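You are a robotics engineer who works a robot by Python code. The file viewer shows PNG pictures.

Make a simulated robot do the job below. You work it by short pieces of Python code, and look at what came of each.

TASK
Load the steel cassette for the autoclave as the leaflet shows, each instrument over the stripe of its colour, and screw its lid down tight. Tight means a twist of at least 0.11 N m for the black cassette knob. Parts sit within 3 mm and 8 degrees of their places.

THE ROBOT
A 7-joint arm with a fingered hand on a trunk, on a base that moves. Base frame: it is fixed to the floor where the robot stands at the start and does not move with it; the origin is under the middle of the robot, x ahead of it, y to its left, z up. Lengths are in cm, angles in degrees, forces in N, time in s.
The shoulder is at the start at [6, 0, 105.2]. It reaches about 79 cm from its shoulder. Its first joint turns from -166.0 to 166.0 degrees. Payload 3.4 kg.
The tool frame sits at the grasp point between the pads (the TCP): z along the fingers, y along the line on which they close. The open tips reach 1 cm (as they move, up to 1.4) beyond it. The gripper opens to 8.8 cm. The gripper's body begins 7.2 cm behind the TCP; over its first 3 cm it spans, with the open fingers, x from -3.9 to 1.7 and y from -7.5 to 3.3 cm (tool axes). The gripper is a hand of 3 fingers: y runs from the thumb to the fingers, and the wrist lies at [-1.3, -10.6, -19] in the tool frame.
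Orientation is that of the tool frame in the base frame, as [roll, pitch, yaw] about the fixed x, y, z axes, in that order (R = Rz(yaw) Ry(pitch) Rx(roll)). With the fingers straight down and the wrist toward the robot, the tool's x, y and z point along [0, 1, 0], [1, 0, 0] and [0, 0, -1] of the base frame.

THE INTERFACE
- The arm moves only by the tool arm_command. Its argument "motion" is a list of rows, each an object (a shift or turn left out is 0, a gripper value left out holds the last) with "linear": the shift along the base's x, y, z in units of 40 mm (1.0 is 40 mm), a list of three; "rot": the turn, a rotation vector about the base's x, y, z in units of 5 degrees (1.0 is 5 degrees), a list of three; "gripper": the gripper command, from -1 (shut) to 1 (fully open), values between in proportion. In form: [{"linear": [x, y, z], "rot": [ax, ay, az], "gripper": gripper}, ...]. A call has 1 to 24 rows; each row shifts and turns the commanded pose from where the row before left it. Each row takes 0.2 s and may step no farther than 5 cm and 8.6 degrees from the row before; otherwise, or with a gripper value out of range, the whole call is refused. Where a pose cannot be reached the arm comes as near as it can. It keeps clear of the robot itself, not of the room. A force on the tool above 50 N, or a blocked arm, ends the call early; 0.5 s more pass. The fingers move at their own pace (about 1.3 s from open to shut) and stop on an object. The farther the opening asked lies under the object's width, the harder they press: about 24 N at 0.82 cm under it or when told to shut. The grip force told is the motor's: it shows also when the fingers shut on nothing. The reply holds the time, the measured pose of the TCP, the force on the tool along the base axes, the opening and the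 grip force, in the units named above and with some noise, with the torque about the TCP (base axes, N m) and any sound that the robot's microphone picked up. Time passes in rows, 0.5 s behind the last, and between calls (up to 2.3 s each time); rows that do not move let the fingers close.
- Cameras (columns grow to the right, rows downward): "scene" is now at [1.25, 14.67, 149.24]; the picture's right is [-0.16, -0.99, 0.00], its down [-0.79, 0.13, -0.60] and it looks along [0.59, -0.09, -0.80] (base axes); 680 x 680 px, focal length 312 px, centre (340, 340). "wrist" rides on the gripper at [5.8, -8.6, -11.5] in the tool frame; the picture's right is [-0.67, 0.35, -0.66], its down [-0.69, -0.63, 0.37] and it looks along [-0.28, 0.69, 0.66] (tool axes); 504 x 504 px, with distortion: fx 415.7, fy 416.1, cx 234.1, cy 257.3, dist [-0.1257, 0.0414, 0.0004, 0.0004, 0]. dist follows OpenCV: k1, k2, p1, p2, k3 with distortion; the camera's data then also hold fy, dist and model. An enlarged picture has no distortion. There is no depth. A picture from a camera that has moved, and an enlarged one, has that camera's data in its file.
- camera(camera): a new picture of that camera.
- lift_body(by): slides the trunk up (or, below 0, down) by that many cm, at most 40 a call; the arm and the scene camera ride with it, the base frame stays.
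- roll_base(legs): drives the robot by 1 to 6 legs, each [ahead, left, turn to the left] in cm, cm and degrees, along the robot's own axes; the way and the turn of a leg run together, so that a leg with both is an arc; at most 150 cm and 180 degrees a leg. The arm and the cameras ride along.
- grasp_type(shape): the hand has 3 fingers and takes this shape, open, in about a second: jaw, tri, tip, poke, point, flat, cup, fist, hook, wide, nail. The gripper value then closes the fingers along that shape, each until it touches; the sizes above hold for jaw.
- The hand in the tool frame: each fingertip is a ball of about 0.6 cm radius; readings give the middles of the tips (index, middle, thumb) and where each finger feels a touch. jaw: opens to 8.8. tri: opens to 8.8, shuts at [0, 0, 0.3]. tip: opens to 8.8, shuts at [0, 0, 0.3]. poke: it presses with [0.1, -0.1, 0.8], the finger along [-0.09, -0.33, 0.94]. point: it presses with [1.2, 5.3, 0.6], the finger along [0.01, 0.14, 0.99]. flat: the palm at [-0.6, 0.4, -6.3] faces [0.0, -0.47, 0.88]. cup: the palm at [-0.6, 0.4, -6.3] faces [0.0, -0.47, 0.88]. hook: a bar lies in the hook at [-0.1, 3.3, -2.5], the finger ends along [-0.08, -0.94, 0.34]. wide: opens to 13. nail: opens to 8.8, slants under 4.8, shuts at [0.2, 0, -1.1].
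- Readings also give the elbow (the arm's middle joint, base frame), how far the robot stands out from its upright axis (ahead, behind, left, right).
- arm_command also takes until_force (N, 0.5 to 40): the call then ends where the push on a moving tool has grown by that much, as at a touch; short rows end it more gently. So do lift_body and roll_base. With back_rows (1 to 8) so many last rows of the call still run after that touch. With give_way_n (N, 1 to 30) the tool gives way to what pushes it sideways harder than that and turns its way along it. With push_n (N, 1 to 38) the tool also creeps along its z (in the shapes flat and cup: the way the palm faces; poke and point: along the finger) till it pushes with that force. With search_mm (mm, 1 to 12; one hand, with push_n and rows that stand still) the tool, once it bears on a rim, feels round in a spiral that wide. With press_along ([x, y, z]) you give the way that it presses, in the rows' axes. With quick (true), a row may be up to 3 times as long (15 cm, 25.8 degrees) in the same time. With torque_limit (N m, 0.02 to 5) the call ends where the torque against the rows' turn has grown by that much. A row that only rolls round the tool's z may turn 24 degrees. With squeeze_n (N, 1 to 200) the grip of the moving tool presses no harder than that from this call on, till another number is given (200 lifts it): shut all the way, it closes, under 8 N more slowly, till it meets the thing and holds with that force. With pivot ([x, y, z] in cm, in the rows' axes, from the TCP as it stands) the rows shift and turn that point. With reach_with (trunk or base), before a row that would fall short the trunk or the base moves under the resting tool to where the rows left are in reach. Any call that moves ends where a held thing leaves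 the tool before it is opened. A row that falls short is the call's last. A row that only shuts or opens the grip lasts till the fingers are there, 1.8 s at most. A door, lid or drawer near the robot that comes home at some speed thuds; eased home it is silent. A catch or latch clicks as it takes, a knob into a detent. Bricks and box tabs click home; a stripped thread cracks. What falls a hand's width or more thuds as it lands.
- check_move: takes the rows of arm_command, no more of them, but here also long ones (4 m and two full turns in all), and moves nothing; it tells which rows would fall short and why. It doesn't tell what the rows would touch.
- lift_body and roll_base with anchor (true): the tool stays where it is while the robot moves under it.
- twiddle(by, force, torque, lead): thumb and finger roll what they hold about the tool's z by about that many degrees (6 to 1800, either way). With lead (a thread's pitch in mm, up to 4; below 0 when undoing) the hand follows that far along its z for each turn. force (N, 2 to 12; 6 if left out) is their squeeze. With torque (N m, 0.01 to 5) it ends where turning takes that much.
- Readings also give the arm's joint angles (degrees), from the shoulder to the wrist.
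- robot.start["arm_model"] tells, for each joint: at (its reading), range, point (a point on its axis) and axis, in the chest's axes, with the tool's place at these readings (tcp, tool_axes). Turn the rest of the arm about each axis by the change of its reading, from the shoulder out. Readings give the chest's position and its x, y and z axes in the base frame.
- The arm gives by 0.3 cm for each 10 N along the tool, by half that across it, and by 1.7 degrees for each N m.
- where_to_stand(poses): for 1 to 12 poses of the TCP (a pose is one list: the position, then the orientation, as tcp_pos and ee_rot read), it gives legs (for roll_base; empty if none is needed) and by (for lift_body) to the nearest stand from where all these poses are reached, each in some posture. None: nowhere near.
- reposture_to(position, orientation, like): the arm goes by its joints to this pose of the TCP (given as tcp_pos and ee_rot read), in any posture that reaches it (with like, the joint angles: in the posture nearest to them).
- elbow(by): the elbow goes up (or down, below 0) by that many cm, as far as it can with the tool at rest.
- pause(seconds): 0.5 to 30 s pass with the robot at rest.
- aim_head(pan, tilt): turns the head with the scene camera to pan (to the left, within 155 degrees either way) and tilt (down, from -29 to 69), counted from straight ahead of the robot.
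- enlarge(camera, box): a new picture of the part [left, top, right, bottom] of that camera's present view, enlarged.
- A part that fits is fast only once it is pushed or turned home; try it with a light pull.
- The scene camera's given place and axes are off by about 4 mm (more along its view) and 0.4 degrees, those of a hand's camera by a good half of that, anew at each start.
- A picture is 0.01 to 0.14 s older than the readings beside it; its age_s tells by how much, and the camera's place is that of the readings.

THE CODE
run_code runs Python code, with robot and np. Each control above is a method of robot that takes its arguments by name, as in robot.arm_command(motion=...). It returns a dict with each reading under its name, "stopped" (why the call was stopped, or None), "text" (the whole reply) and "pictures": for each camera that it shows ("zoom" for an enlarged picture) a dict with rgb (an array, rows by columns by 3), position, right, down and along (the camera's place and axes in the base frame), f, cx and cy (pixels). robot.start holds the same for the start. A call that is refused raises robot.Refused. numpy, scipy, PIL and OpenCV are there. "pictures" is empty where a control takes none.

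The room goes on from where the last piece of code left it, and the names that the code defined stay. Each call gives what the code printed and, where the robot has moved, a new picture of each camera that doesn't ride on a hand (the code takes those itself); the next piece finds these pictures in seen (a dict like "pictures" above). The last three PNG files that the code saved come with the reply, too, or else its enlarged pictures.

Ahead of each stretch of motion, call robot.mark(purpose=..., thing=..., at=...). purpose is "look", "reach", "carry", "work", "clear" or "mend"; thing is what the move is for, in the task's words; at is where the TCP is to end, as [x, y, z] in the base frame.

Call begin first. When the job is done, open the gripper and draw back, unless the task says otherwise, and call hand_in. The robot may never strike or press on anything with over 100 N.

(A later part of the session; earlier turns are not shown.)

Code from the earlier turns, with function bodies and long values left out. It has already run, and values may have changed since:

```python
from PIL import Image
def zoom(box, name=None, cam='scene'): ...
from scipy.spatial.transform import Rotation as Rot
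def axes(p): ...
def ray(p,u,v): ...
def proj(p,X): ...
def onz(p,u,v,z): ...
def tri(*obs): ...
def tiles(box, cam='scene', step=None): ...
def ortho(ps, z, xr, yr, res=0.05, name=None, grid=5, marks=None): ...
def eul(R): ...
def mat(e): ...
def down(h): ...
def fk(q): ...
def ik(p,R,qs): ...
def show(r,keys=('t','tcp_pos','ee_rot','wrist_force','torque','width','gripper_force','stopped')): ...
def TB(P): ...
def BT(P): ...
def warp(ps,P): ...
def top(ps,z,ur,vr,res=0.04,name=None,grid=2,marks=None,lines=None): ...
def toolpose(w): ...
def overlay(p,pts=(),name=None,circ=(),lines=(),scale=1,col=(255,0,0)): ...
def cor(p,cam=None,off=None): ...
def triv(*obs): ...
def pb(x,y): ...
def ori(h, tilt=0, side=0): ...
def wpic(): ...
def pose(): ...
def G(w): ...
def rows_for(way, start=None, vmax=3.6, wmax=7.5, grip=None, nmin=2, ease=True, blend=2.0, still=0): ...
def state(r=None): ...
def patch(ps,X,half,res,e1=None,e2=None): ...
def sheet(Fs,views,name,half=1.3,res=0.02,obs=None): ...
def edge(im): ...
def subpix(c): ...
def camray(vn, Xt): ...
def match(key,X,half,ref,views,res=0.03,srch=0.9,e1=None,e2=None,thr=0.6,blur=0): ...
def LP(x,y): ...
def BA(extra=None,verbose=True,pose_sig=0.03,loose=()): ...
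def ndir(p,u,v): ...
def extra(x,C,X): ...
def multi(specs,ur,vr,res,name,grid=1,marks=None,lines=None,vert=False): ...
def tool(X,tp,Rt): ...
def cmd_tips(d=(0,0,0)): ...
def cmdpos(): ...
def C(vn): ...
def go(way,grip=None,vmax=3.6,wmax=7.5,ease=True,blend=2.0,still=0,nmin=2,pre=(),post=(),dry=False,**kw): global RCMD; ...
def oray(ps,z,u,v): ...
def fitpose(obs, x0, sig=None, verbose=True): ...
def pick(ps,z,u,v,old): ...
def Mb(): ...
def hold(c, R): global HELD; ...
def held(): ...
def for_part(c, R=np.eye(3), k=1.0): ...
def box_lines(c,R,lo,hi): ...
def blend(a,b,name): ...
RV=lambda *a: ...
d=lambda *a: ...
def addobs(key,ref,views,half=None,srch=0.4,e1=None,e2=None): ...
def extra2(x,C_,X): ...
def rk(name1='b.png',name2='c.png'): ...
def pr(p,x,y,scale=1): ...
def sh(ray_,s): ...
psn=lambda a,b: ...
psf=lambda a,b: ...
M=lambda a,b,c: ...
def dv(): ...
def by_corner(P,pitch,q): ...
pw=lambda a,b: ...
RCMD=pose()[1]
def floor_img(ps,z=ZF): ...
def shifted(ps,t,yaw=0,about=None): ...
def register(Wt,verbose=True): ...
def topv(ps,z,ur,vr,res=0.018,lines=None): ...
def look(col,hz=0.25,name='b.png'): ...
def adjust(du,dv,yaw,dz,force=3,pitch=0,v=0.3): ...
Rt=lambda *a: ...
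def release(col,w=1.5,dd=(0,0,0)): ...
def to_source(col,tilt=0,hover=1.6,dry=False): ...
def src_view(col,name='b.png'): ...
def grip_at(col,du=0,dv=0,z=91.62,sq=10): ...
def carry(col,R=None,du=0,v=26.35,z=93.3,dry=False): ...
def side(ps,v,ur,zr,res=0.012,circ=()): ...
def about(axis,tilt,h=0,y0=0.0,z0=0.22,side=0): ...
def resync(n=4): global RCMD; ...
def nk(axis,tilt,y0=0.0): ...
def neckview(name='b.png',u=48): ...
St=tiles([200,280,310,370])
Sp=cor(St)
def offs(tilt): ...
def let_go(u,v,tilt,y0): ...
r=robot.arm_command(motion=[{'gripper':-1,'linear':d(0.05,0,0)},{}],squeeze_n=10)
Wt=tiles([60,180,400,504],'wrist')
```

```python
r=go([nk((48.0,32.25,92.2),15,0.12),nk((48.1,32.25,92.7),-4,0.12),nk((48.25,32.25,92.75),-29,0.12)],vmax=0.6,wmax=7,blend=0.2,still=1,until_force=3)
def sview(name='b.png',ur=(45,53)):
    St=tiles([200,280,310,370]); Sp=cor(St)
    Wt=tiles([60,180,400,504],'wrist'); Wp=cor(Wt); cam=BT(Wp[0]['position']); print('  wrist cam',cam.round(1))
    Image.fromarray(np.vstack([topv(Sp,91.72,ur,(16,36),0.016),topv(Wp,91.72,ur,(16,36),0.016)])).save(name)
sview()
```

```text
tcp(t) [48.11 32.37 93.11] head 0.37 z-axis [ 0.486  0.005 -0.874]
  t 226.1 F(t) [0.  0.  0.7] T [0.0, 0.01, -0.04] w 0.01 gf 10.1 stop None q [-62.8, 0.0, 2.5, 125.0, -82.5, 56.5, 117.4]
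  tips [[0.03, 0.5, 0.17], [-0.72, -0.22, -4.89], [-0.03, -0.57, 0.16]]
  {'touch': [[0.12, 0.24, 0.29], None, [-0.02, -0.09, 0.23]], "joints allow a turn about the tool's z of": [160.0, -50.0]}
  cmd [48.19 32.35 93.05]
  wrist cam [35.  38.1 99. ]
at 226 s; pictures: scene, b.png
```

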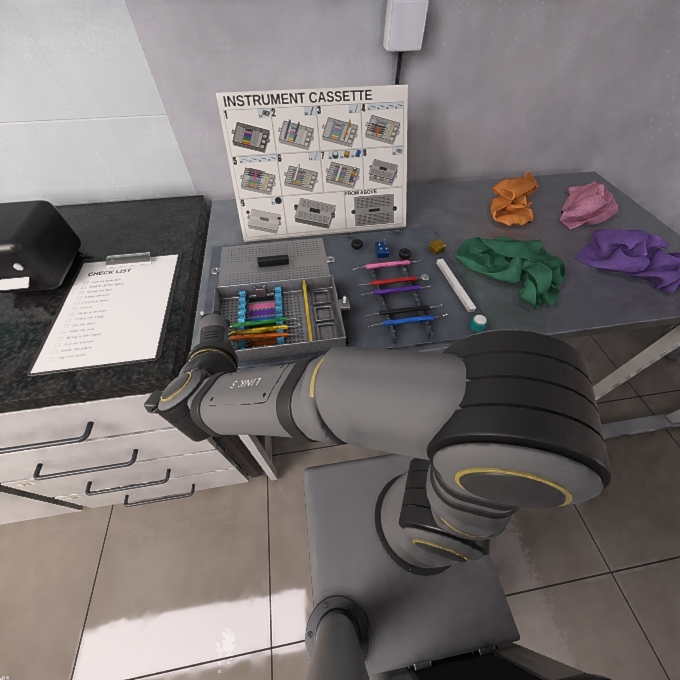

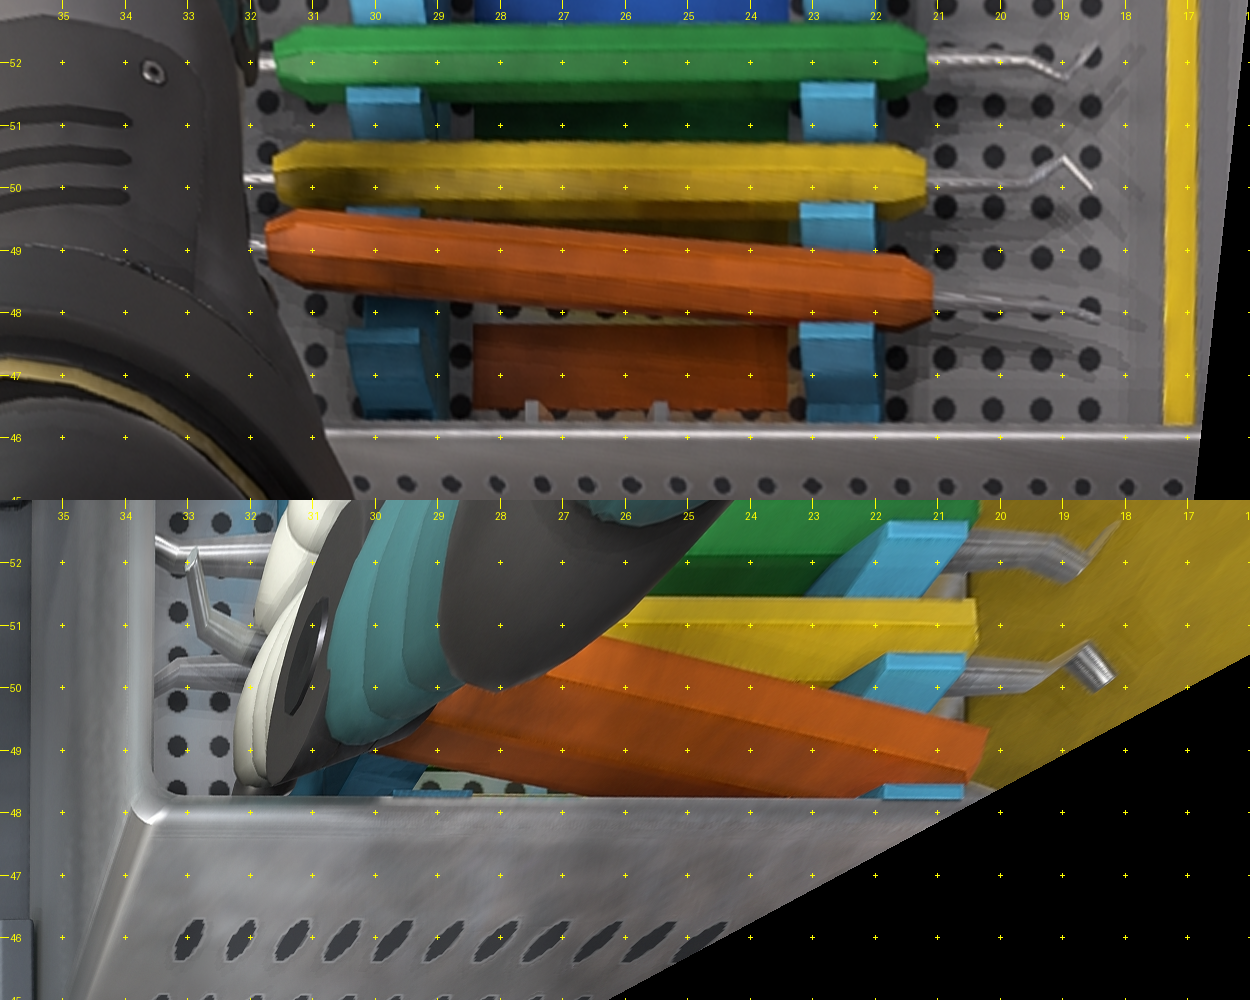

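```python
yv=BT(RCMD[:,1])
r=go([nk((48.2,32.25,92.8),-10,-0.2),nk((48.0,32.2,92.75),8,0.1),nk((47.95,32.2,92.6),16,0.25)],vmax=0.6,wmax=7,blend=0.2,still=1,ease=False,
     pre=[]) if False else None
r=robot.arm_command(motion=[{'gripper':G(1.25),'linear':d(*(0.35*yv+[0.05,0,0]))},{'linear':d(*(0.15*yv))}]); state(r)
r=go([nk((48.15,32.25,92.85),-10,-0.2),nk((48.0,32.2,92.75),8,0.1),nk((47.95,32.2,92.65),16,0.25)],vmax=0.6,wmax=7,blend=0.2,still=1,ease=False)
Wt=tiles([60,180,400,504],'wrist'); Image.fromarray(topv(cor(Wt),91.72,(45,52),(16,36),0.016)).save('b.png')
```

```text
tcp(t) [48.47 32.21 93.3 ] head 0.32 z-axis [ 0.485  0.004 -0.875]
  t 227.0 F(t) [-0.1  0.4  0.3] T [-0.02, -0.02, 0.0] w 0.7 gf 0.0 stop None q [-62.3, 0.0, 2.1, 124.6, -82.7, 55.8, 116.8]
  tips [[0.02, 0.9, 0.42], [-0.72, -0.22, -4.89], [0.01, -0.93, 0.22]]
  {"joints allow a turn about the tool's z of": [150.0, -50.0]}
tcp(t) [48.01 32.25 93.15] head 0.04 z-axis [-0.275  0.001 -0.961]
  t 229.3 F(t) [-0.6  0.6 -0.3] T [-0.02, 0.04, -0.02] w 1.12 gf 0.1 stop None q [-50.6, 9.2, -4.2, 95.0, -16.3, 61.9, 52.2]
  tips [[0.06, 1.15, 0.41], [-0.74, -0.45, -3.9], [-0.02, -1.21, 0.14]]
  {"joints allow a turn about the tool's z of": [70.0, -150.0]}
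  cmd [48.04 32.23 93.24]
at 229 s; pictures: scene, b.png
```

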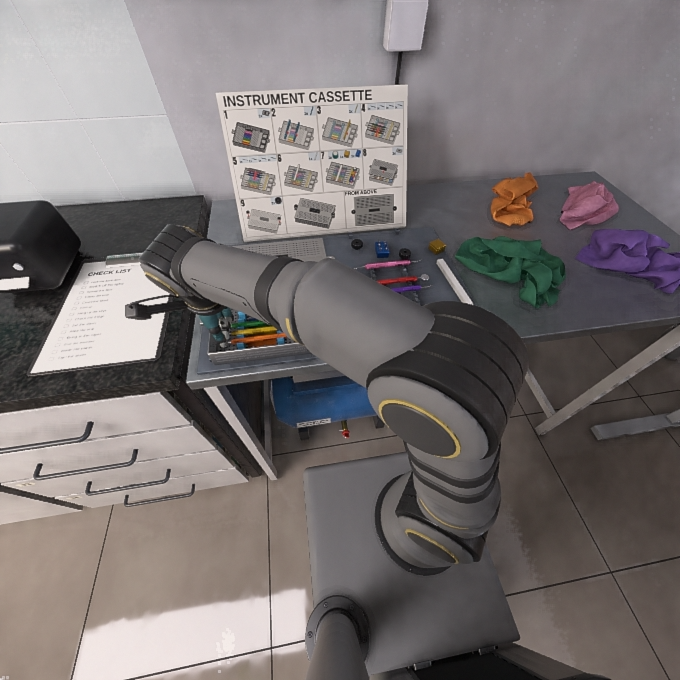

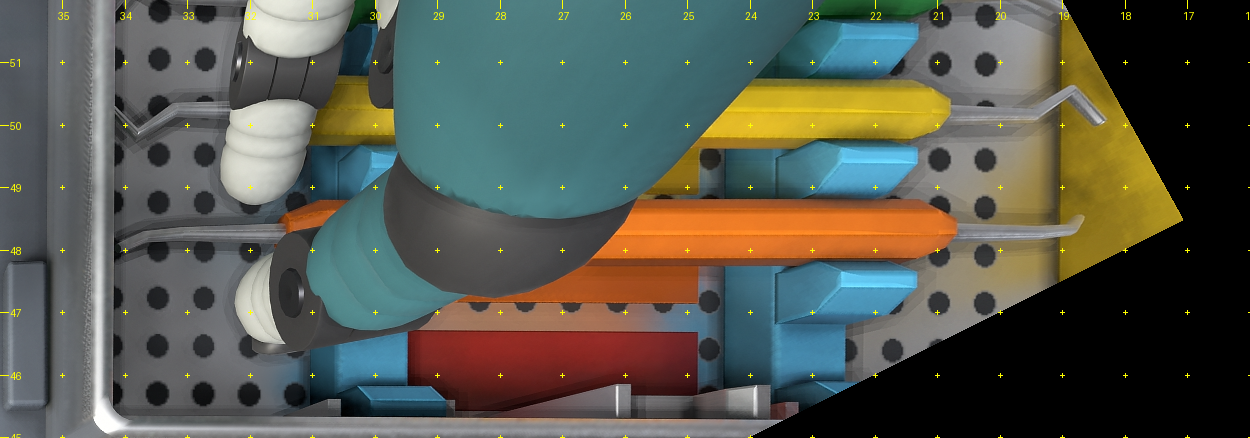

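```python
r=go([nk((48.0,32.2,91.78),16,0.27)],vmax=0.5,ease=False,post=[{'gripper':-1,'linear':d(0.2,0,-0.05)},{}],squeeze_n=10)
Wt=tiles([60,180,400,504],'wrist'); Image.fromarray(topv(cor(Wt),91.72,(45,52),(16,36),0.016)).save('a.png')
r=go([nk((48.0,32.25,92.2),15,0.08),nk((48.05,32.25,92.5),-4,0.08),nk((48.1,32.25,92.4),-22,0.08)],vmax=0.6,wmax=7,blend=0.2,still=1,until_force=3)
sview()
```

```text
tcp(t) [48.16 32.23 92.14] head 0.15 z-axis [-0.274 -0.001 -0.962]
  t 230.6 F(t) [0.1 0.8 0.6] T [0.02, -0.01, 0.0] w 0.0 gf 7.8 stop None q [-50.5, 9.6, -4.2, 96.5, -16.6, 60.0, 52.7]
  tips [[0.14, 0.26, 0.29], [-0.72, -0.28, -4.16], [0.02, -0.57, 0.15]]
  {"joints allow a turn about the tool's z of": [70.0, -150.0]}
  cmd [48.18 32.2  92.18]
tcp(t) [48.04 32.29 92.85] head -0.01 z-axis [ 0.377  0.006 -0.926]
  t 233.2 F(t) [ 0.3  0.  -0.5] T [0.04, 0.01, 0.01] w 0.0 gf 9.9 stop None q [-60.7, -0.7, 2.1, 121.8, -72.9, 52.6, 107.9]
  tips [[0.18, 0.3, 0.38], [-0.68, -0.31, -4.41], [-0.1, -0.53, 0.33]]
  {"joints allow a turn about the tool's z of": [150.0, -40.0]}
  cmd [48.05 32.25 92.69]
  wrist cam [ 35.7  38.1 100.3]
at 238 s; pictures: scene, a.png, b.png
```

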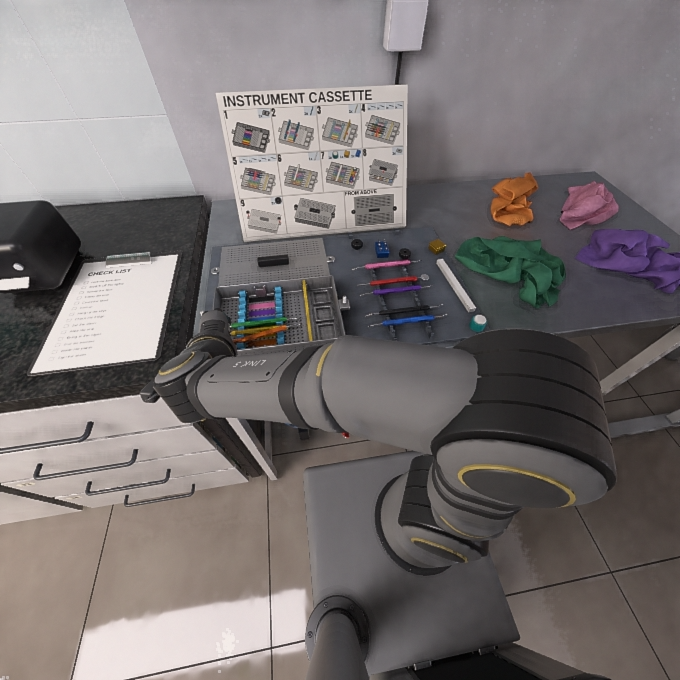

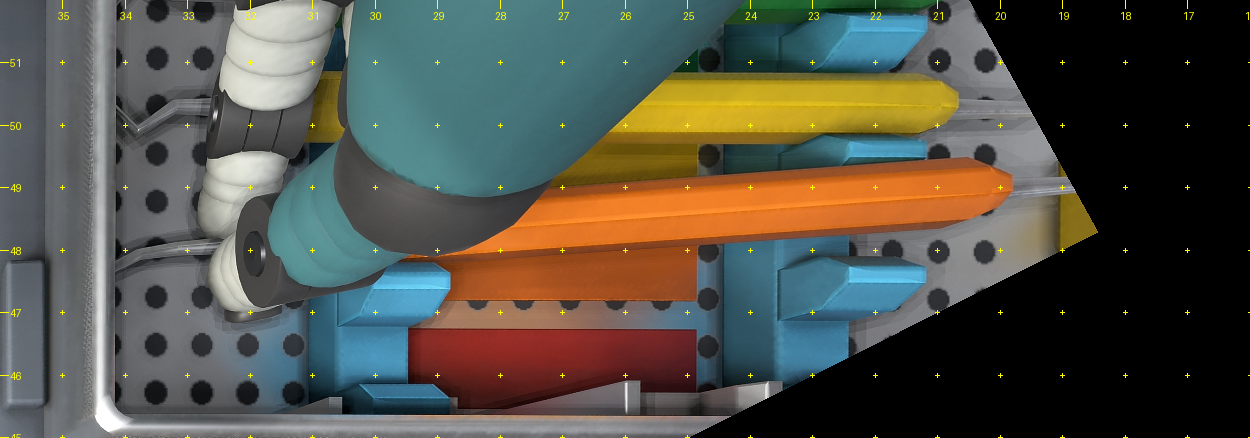

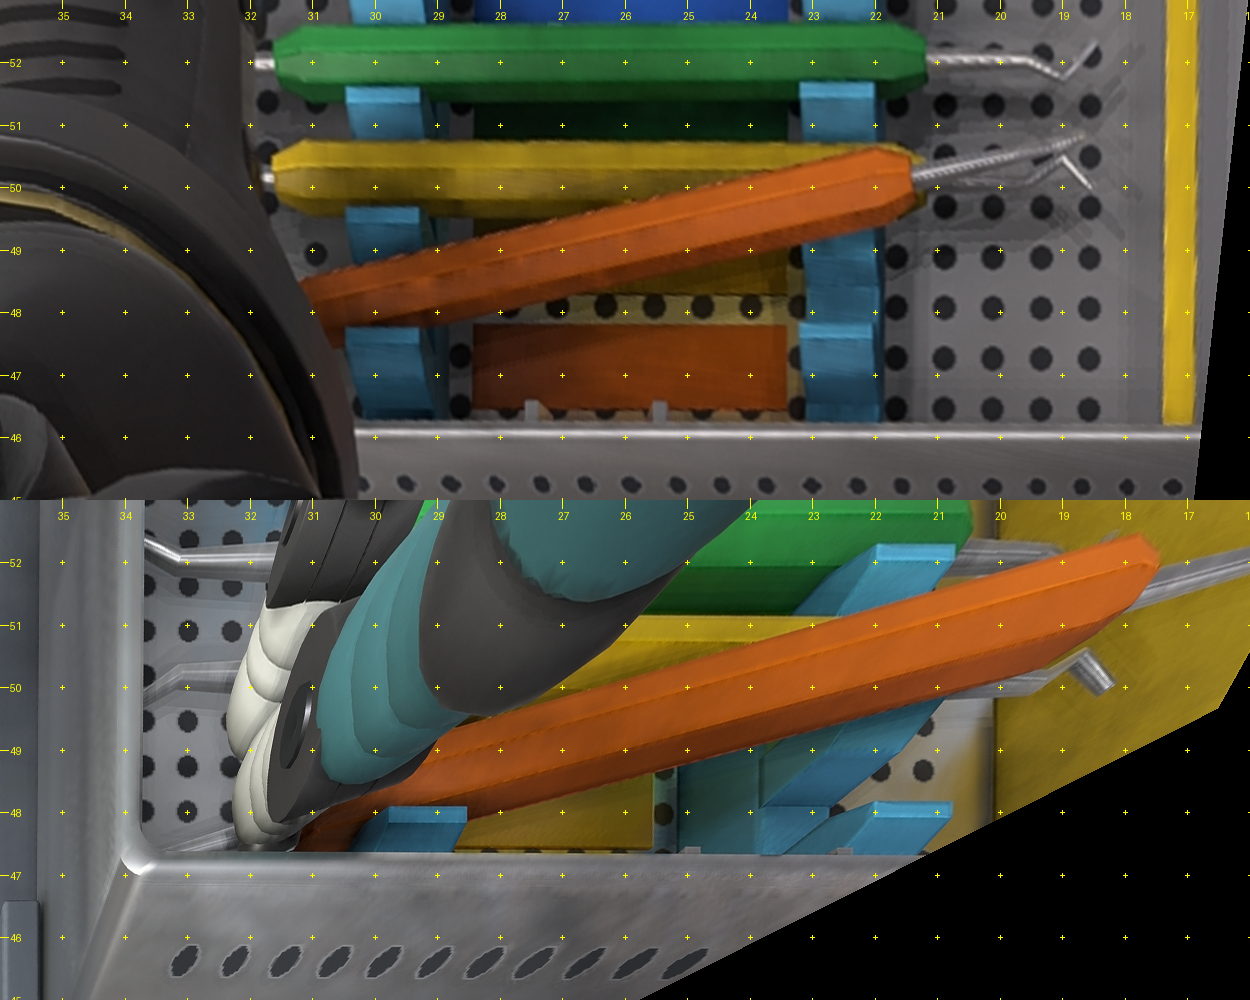

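```python
r=go([nk((47.95,32.25,92.75),-8,0.0),nk((47.8,32.25,92.55),9,0.0)],vmax=0.6,wmax=7,blend=0.2,still=2,grip=lambda s:1.0 if s>0.5 else None)
Wt=tiles([60,180,400,504],'wrist'); Wp=cor(Wt); print(BT(Wp[0]['position']).round(2)); tp,Rt_=pose()
Image.fromarray(np.vstack([topv(Wp,91.72,(45,52),(16,36),0.016),topv(Wp,91.35,(45,52),(16,36),0.016)])).save('b.png')
```

```text
tcp(t) [47.88 32.29 92.91] head 0.16 z-axis [-0.156  0.    -0.988]
  t 240.3 F(t) [0.4 0.2 0.3] T [0.02, 0.04, 0.01] w 1.25 gf 0.1 stop None q [-52.6, 6.0, -3.0, 100.7, -24.8, 56.8, 60.2]
  tips [[0.02, 1.12, 0.25], [-0.65, -0.3, -3.85], [0.04, -1.08, 0.15]]
  {'mean force': [-0.44, 0.47, -0.37], "joints allow a turn about the tool's z of": [80.0, -160.0]}
  cmd [48.   32.26 92.97]
[ 41.17  38.11 105.61]
at 240 s; pictures: scene, b.png
```

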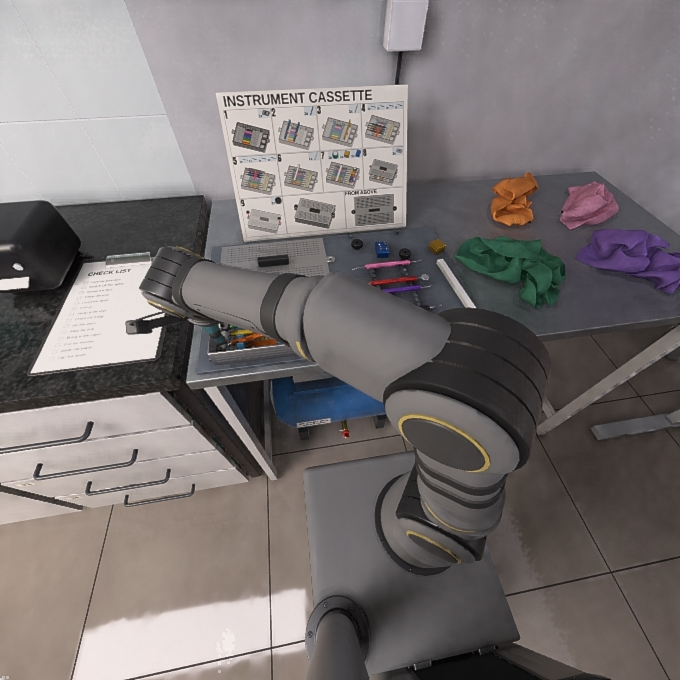

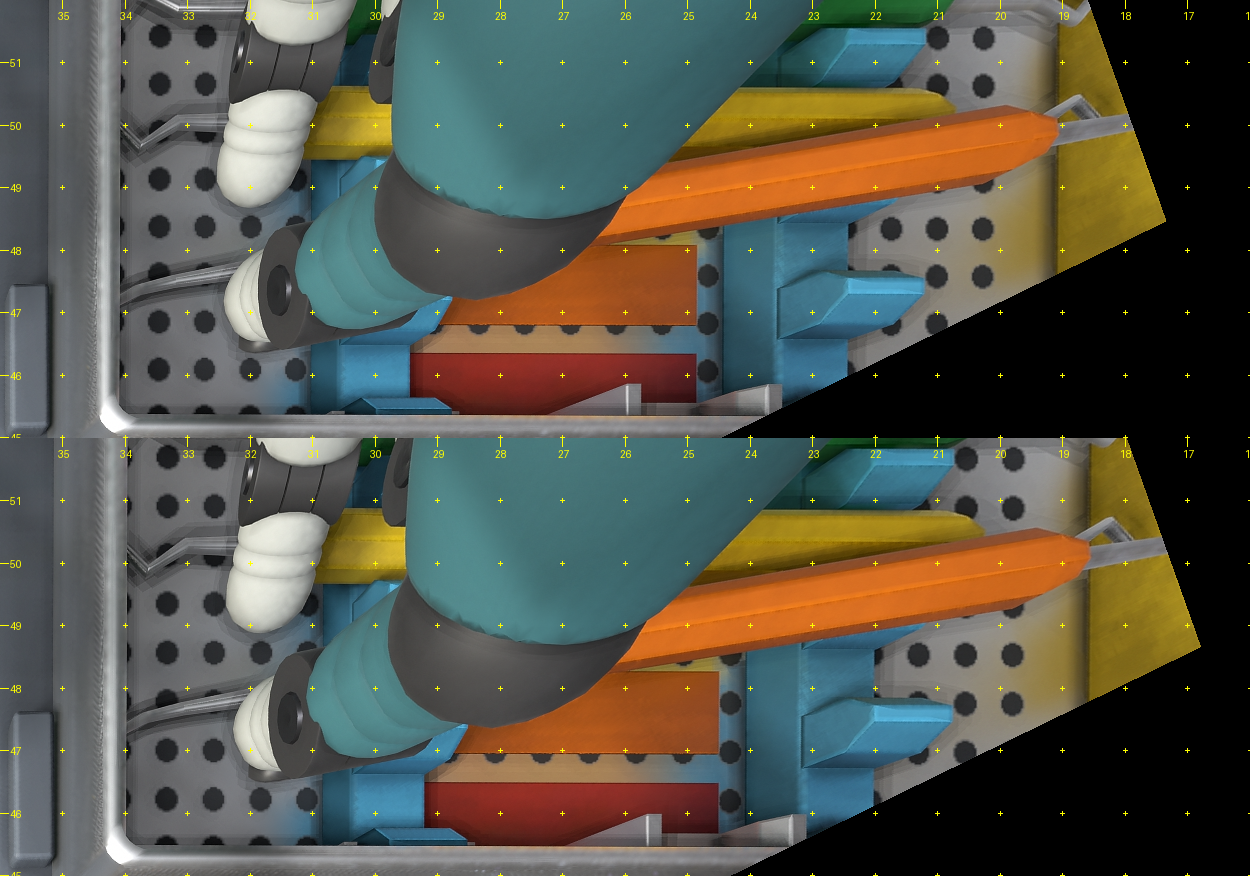

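```python
r=go([nk((47.75,32.25,91.35),9,0.0)],vmax=0.5,still=2,until_force=3)
r=robot.arm_command(motion=[{'gripper':-1},{}],squeeze_n=10); state(r)
Wt=tiles([60,180,400,504],'wrist'); Image.fromarray(topv(cor(Wt),91.72,(45,52),(16,36),0.016)).save('a.png')
```

```text
tcp(t) [47.89 32.3  91.66] head 0.06 z-axis [-0.155 -0.    -0.988]
  t 241.9 F(t) [ 0.1 -0.1 -0.2] T [-0.01, 0.01, -0.03] w 0.94 gf 0.0 stop None q [-52.7, 6.5, -2.9, 102.5, -25.6, 54.7, 61.6]
  tips [[-0.01, 1.08, 0.38], [-0.65, -0.3, -3.85], [0.04, -1.08, 0.15]]
  {'mean force': [-0.19, -0.14, 0.54], "joints allow a turn about the tool's z of": [80.0, -160.0]}
  cmd [48.01 32.27 91.76]
tcp(t) [47.84 32.31 91.67] head 0.08 z-axis [-0.155  0.    -0.988]
  t 243.1 F(t) [-0.3  0.7 -0.4] T [0.01, -0.02, -0.03] w 0.02 gf 9.7 stop None q [-52.7, 6.4, -2.9, 102.6, -25.5, 54.7, 61.6]
  tips [[0.19, 0.12, 0.29], [-0.65, -0.24, -4.25], [-0.15, -0.34, 0.2]]
  {'mean force': [1.03, 0.11, 0.04], 'touch': [[0.22, 0.07, -0.96], None, None], "joints allow a turn about the tool's z of": [80.0, -160.0]}
at 243 s; pictures: scene, a.png
```

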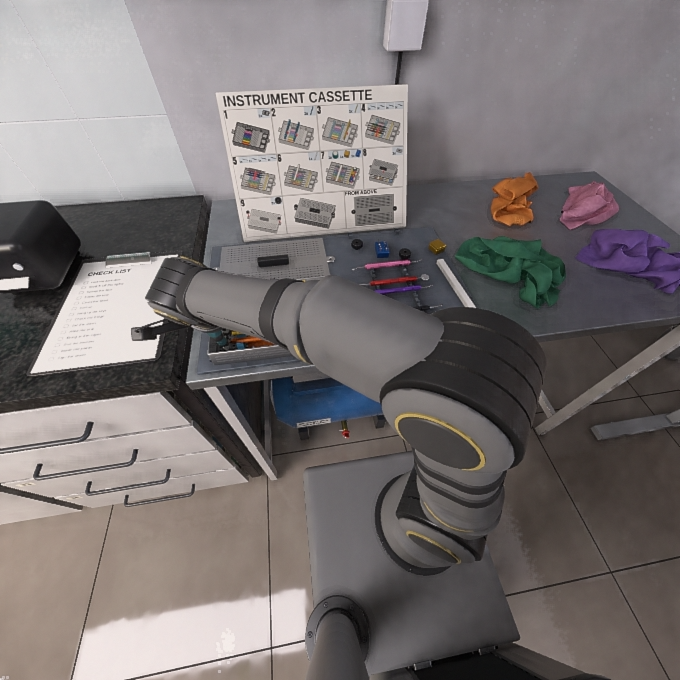

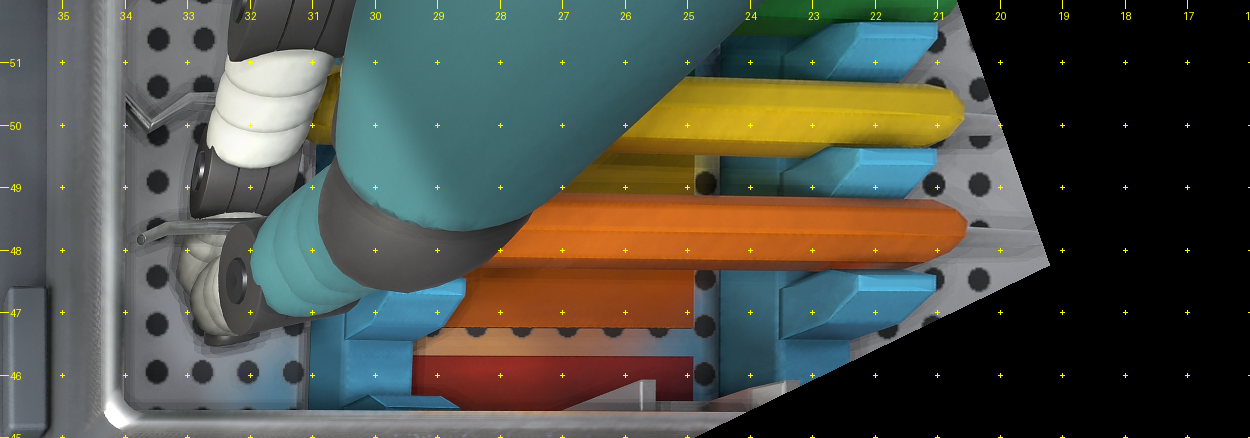

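```python
r=robot.arm_command(motion=[{'gripper':G(0.95),'linear':d(0.05,0,0.15)},{}]); state(r)
r=go([((48.13,32.27,92.25),ori(0,15))],vmax=0.3,wmax=3,ease=False,still=2)
Wt=tiles([60,180,400,504],'wrist'); Image.fromarray(topv(cor(Wt),91.72,(45,52),(16,36),0.016)).save('a.png')
```

```text
tcp(t) [47.99 32.26 91.86] head 0.10 z-axis [-0.157  0.001 -0.988]
  t 244.1 F(t) [ 0.1 -0.2 -0.4] T [0.0, -0.01, -0.04] w 0.03 gf 0.0 stop None q [-52.6, 6.5, -3.0, 102.3, -25.4, 55.0, 61.3]
  tips [[0.21, 0.58, 0.48], [-0.73, -0.34, -4.1], [-0.1, -0.95, 0.19]]
  {"joints allow a turn about the tool's z of": [80.0, -160.0]}
tcp(t) [47.99 32.23 92.24] head -0.15 z-axis [-0.256 -0.002 -0.967]
  t 246.7 F(t) [-0.4  0.9  0.1] T [0.01, 0.02, 0.02] w 1.01 gf 0.0 stop None q [-50.2, 9.0, -3.1, 97.0, -18.0, 59.8, 54.1]
  tips [[0.03, 1.02, 0.24], [-0.72, -0.34, -3.98], [0.04, -1.07, 0.31]]
  {'mean force': [0.26, -0.03, 0.0], "joints allow a turn about the tool's z of": [70.0, -160.0]}
  cmd [48.09 32.28 92.28]
at 247 s; pictures: scene, a.png
```

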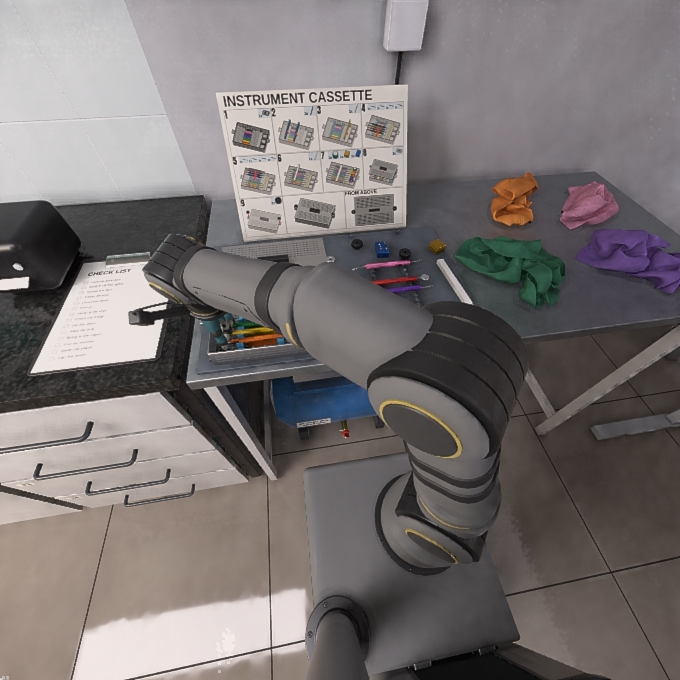

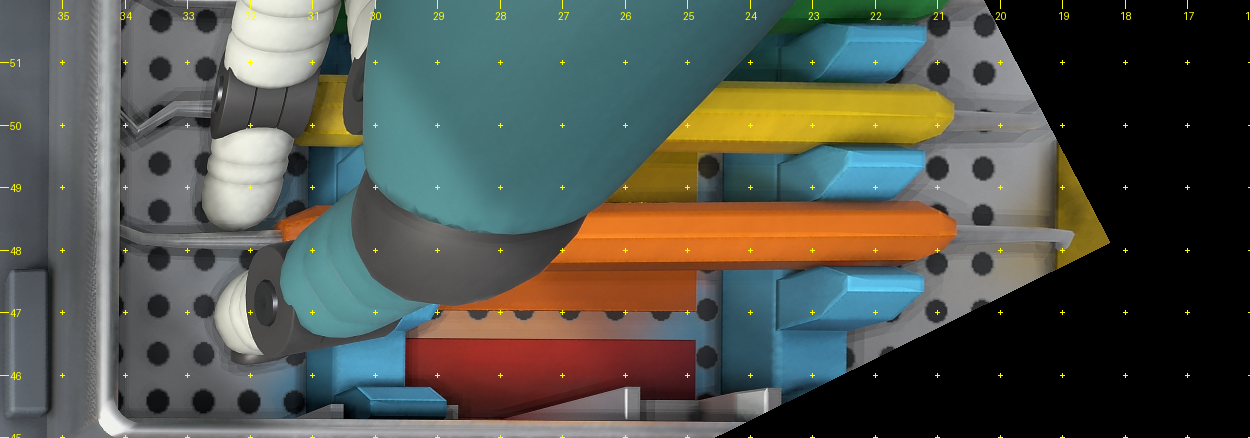

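```python
r=robot.arm_command(motion=[{'linear':d(0.14,0,0)},{},{'gripper':-1},{}],squeeze_n=10); state(r)
Wt=tiles([60,180,400,504],'wrist'); Image.fromarray(topv(cor(Wt),91.72,(45,52),(16,36),0.016)).save('a.png')
```

```text
tcp(t) [48.15 32.26 92.41] head -0.03 z-axis [-0.253  0.001 -0.967]
  t 248.3 F(t) [3.5 0.5 2.3] T [-0.02, -0.04, -0.03] w 0.02 gf 4.6 stop None q [-50.1, 9.2, -3.2, 96.6, -18.0, 59.8, 53.9]
  tips [[-0.01, 0.39, 0.32], [-0.61, -0.32, -4.39], [-0.1, 0.04, 0.03]]
  {'mean force': [1.11, 0.28, 0.1], "joints allow a turn about the tool's z of": [70.0, -160.0]}
at 248 s; pictures: scene, a.png
```

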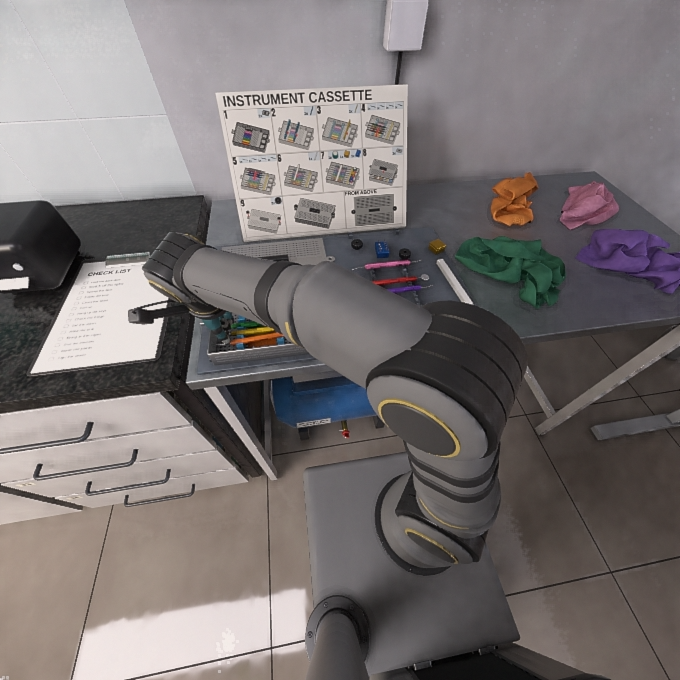

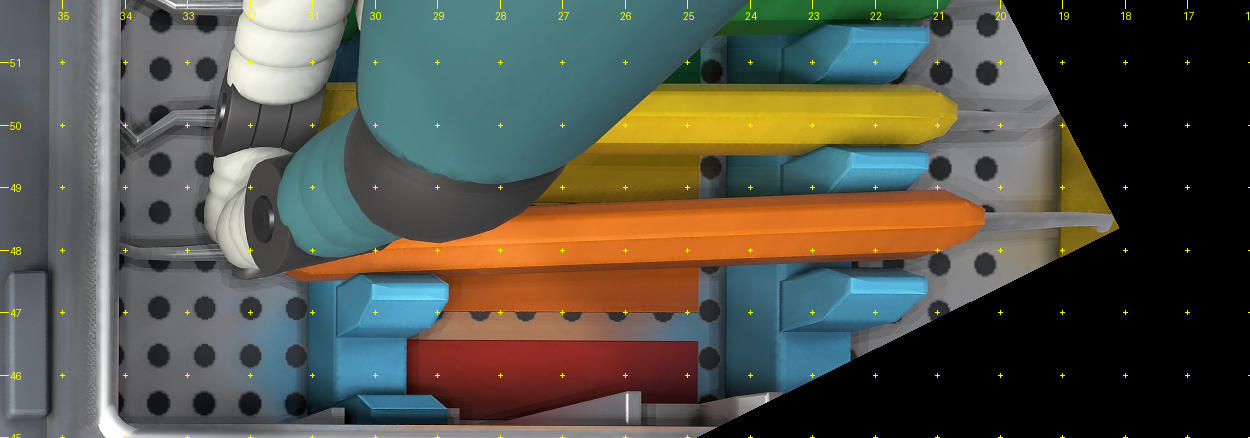

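```python
def mpose(n=8):
    P=[pose() for _ in range(n)]; return BT(np.mean([p for p,_ in P],0)),Rot.from_matrix(np.array([R for _,R in P])).mean().as_matrix()
r=robot.arm_command(motion=[{'gripper':G(0.95)},{},{'linear':d(0,0,-0.15)},{},{}]); state(r)
print('mean',mpose()[0].round(2),'cmd',BT(cmdpos()).round(2))
Wt=tiles([60,180,400,504],'wrist'); Image.fromarray(topv(cor(Wt),91.72,(45,52),(16,36),0.016)).save('a.png'); print(pose()[0], Wt[0]['position'], Wt[-1]['position'])
```

```text
tcp(t) [47.96 32.21 92.22] head -0.08 z-axis [-0.257 -0.001 -0.966]
  t 250.0 F(t) [ 0.2 -0.2 -0.2] T [0.0, -0.03, 0.0] w 0.87 gf 0.0 stop None q [-50.1, 9.3, -3.2, 96.9, -18.0, 59.5, 54.0]
  tips [[0.0, 0.91, 0.38], [-0.69, -0.39, -4.05], [-0.04, -1.06, 0.16]]
  {'mean force': [-0.37, 0.01, 0.54], 'touch': [[0.08, 1.84, 0.01], None, None], "joints allow a turn about the tool's z of": [70.0, -160.0]}
mean [47.96 32.21 92.22] cmd [48.25 32.31 92.1 ]
[40.174 41.516 92.221] [ 33.73  46.09 105.54] [ 33.73  46.09 105.54]
at 250 s; pictures: scene, a.png
```

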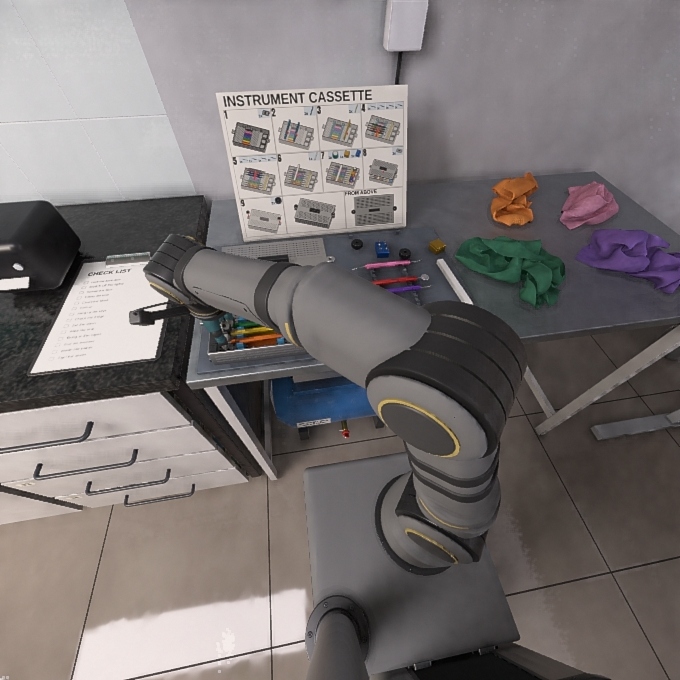

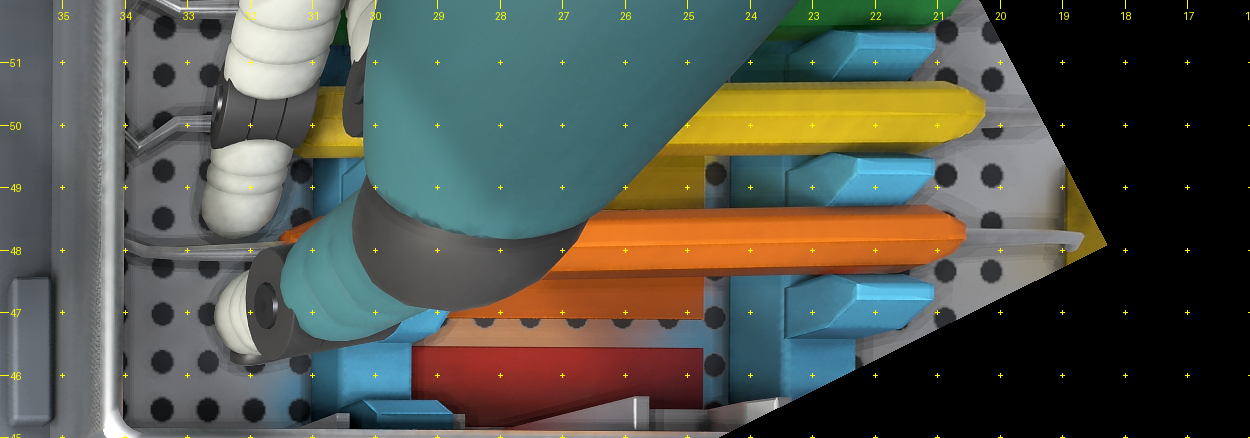

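```python
r=robot.arm_command(motion=[{'gripper':G(0.05),'linear':d(0,0,-0.04)},{},{}],squeeze_n=8); state(r)
Wt=tiles([60,180,400,504],'wrist'); Image.fromarray(topv(cor(Wt),91.72,(45,52),(16,36),0.016)).save('a.png')
```

```text
tcp(t) [48.33 32.29 92.16] head 0.02 z-axis [-0.256  0.    -0.967]
  t 251.4 F(t) [ 2.  -0.2  0.6] T [-0.01, -0.03, -0.03] w 0.01 gf 7.7 stop None q [-50.1, 9.3, -3.2, 97.0, -18.1, 59.4, 54.0]
  tips [[0.07, 0.52, 0.45], [-0.73, -0.34, -4.45], [-0.03, -0.62, 0.24]]
  {'mean force': [2.18, 0.56, 0.77], 'touch': [[0.08, 0.12, 0.59], None, [0.0, -0.18, 0.27]], "joints allow a turn about the tool's z of": [70.0, -160.0]}
at 251 s; pictures: scene, a.png
```

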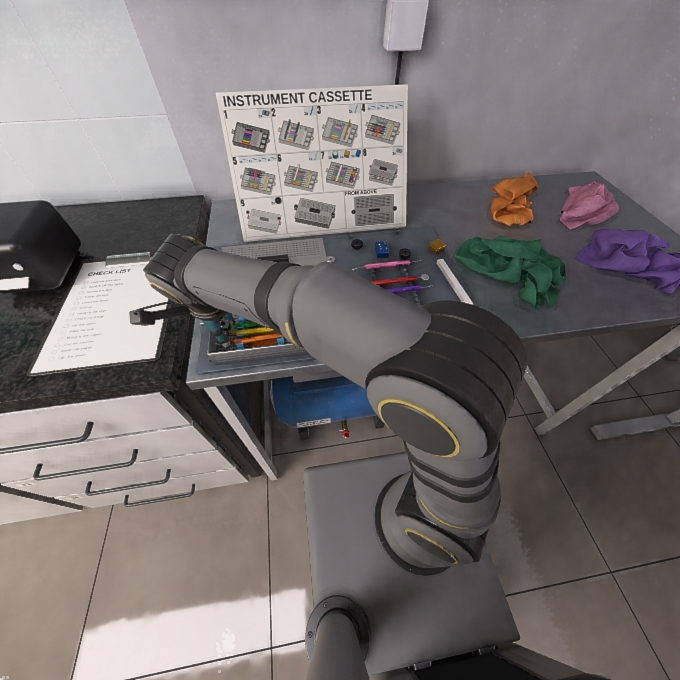

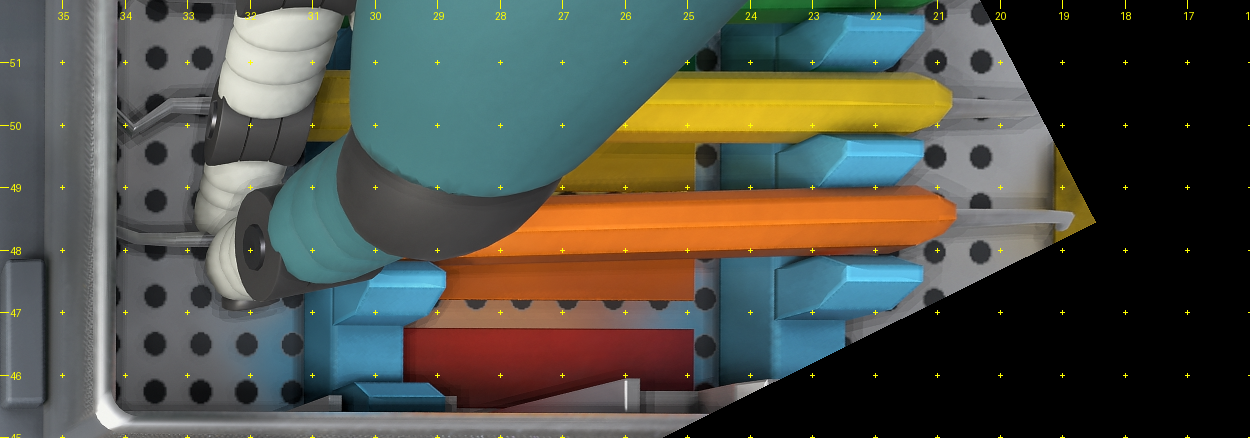

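```python
r=go([nk((48.05,32.27,92.15),14,0.0),nk((48.08,32.25,92.45),-4,0.0),nk((48.1,32.25,92.3),-22,0.0)],vmax=0.6,wmax=7,blend=0.2,still=1,until_force=3)
sview()
```

```text
tcp(t) [48.25 32.3  92.64] head -0.04 z-axis [-0.189  0.005 -0.982]
  t 252.7 F(t) [0.7 0.7 0.6] T [-0.01, -0.01, 0.01] w 0.01 gf 8.6 stop stopped in row 4: the force on the tool changed by as much as was asked; the commanded pose now lies on the row's line, as far along as the tool got q [-51.6, 7.3, -3.3, 99.3, -22.2, 57.2, 57.9]
  tips [[0.27, -0.1, 0.19], [-0.73, -0.17, -4.84], [-0.14, -0.37, 0.09]]
  {"joints allow a turn about the tool's z of": [80.0, -160.0], 'stopped in row 4': "the force on the tool changed by as much as was asked; the commanded pose now lies on the row's line, as far along as the tool got"}
  cmd [48.38 32.31 92.69]
  wrist cam [ 42.   38.1 105.6]
at 253 s; pictures: scene, b.png
```

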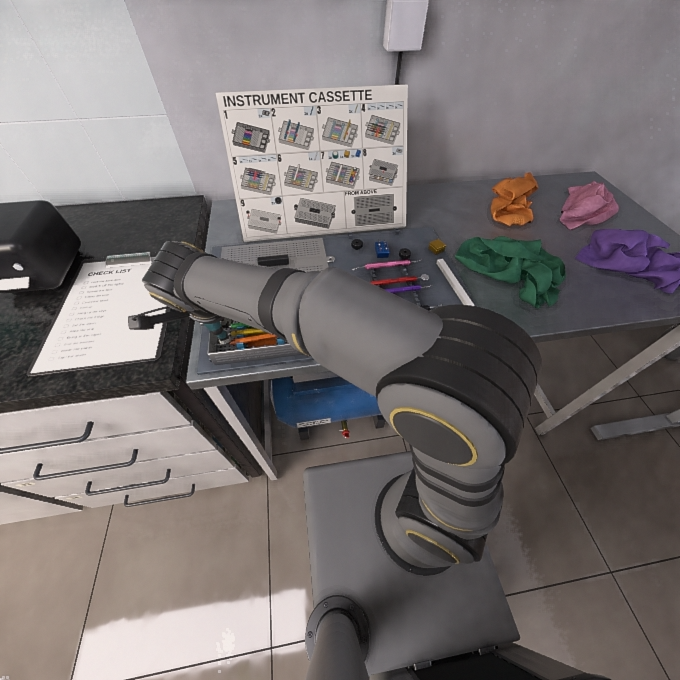

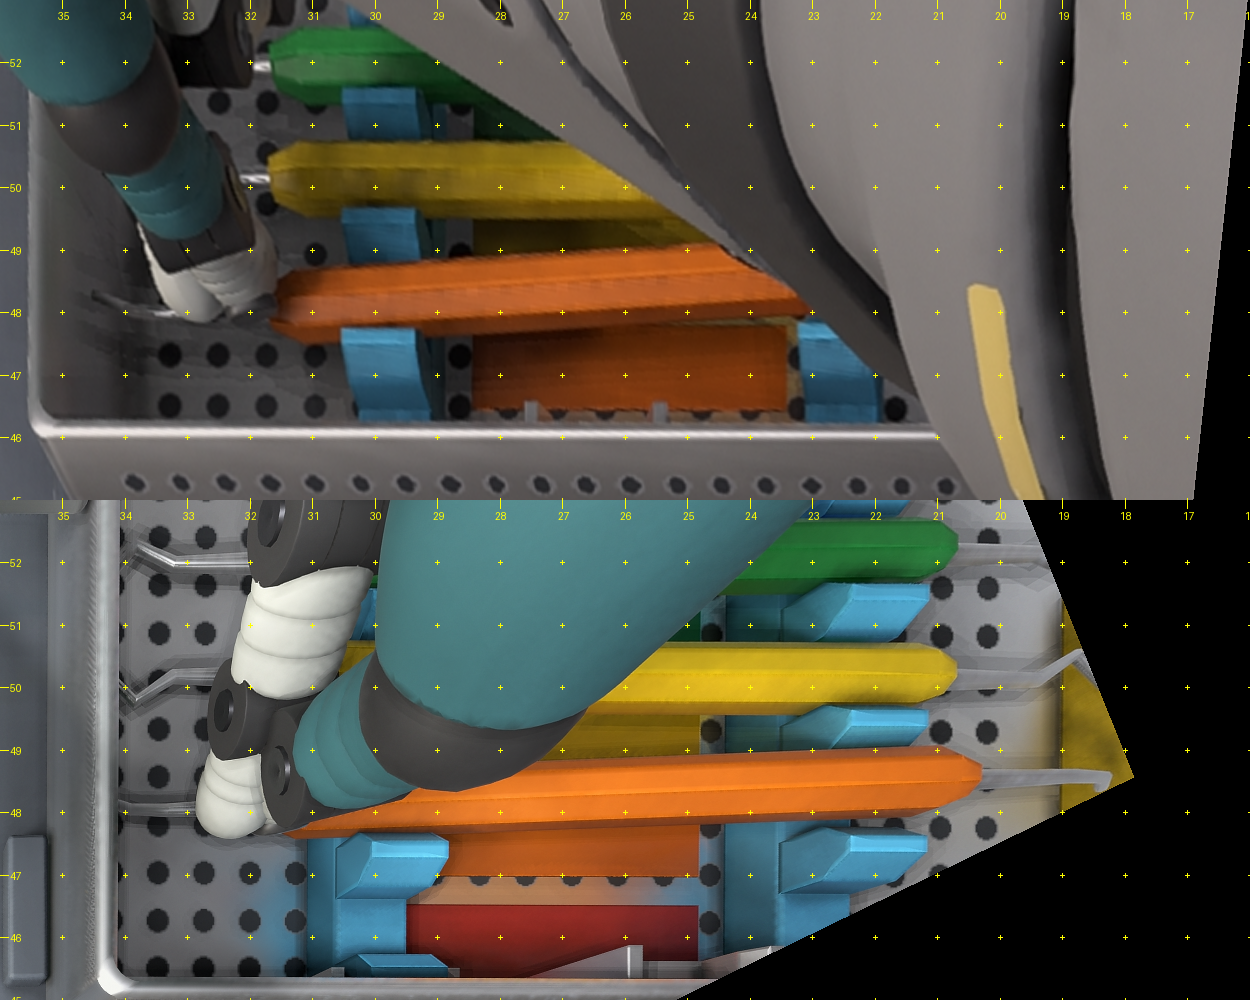

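```python
r=robot.arm_command(motion=[{'gripper':G(0.9)},{},{}]); state(r)
resync()
r=go([((48.25,32.27,91.97),ori(0,8))],vmax=0.4,wmax=3,still=2)
def nview(name='a.png'):
    Wt=tiles([60,180,400,504],'wrist'); Wp=cor(Wt); print('  cam',BT(Wp[0]['position']).round(2)); Image.fromarray(topv(Wp,91.72,(45,52),(16,36),0.016)).save(name); return Wp
nview();
```

```text
tcp(t) [48.26 32.29 92.64] head -0.04 z-axis [-0.189  0.005 -0.982]
  t 254.5 F(t) [-0.3 -0.6  0.4] T [-0.02, 0.01, 0.0] w 0.92 gf 0.1 stop None q [-51.6, 7.3, -3.3, 99.4, -22.2, 57.2, 57.8]
  tips [[-0.01, 1.02, 0.31], [-0.73, -0.34, -3.89], [0.0, -1.1, 0.15]]
  {'mean force': [-0.28, -0.06, 0.25], "joints allow a turn about the tool's z of": [80.0, -160.0]}
tcp(t) [48.13 32.23 91.98] head -0.09 z-axis [-0.14  -0.005 -0.99 ]
  t 256.1 F(t) [-1.7  0.3  1. ] T [-0.03, 0.01, -0.01] w 1.14 gf 0.0 stop None q [-52.9, 6.3, -3.0, 102.3, -26.7, 55.0, 62.1]
  tips [[0.13, 0.96, 0.25], [-0.73, -0.34, -3.89], [0.0, -1.1, 0.15]]
  {'mean force': [-0.38, -0.77, 0.6], 'touch': [[0.17, 1.81, -0.05], None, None], "joints allow a turn about the tool's z of": [80.0, -160.0]}
  cmd [48.27 32.26 91.94]
  cam [ 41.23  38.15 104.53]
at 256 s; pictures: scene, a.png
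```

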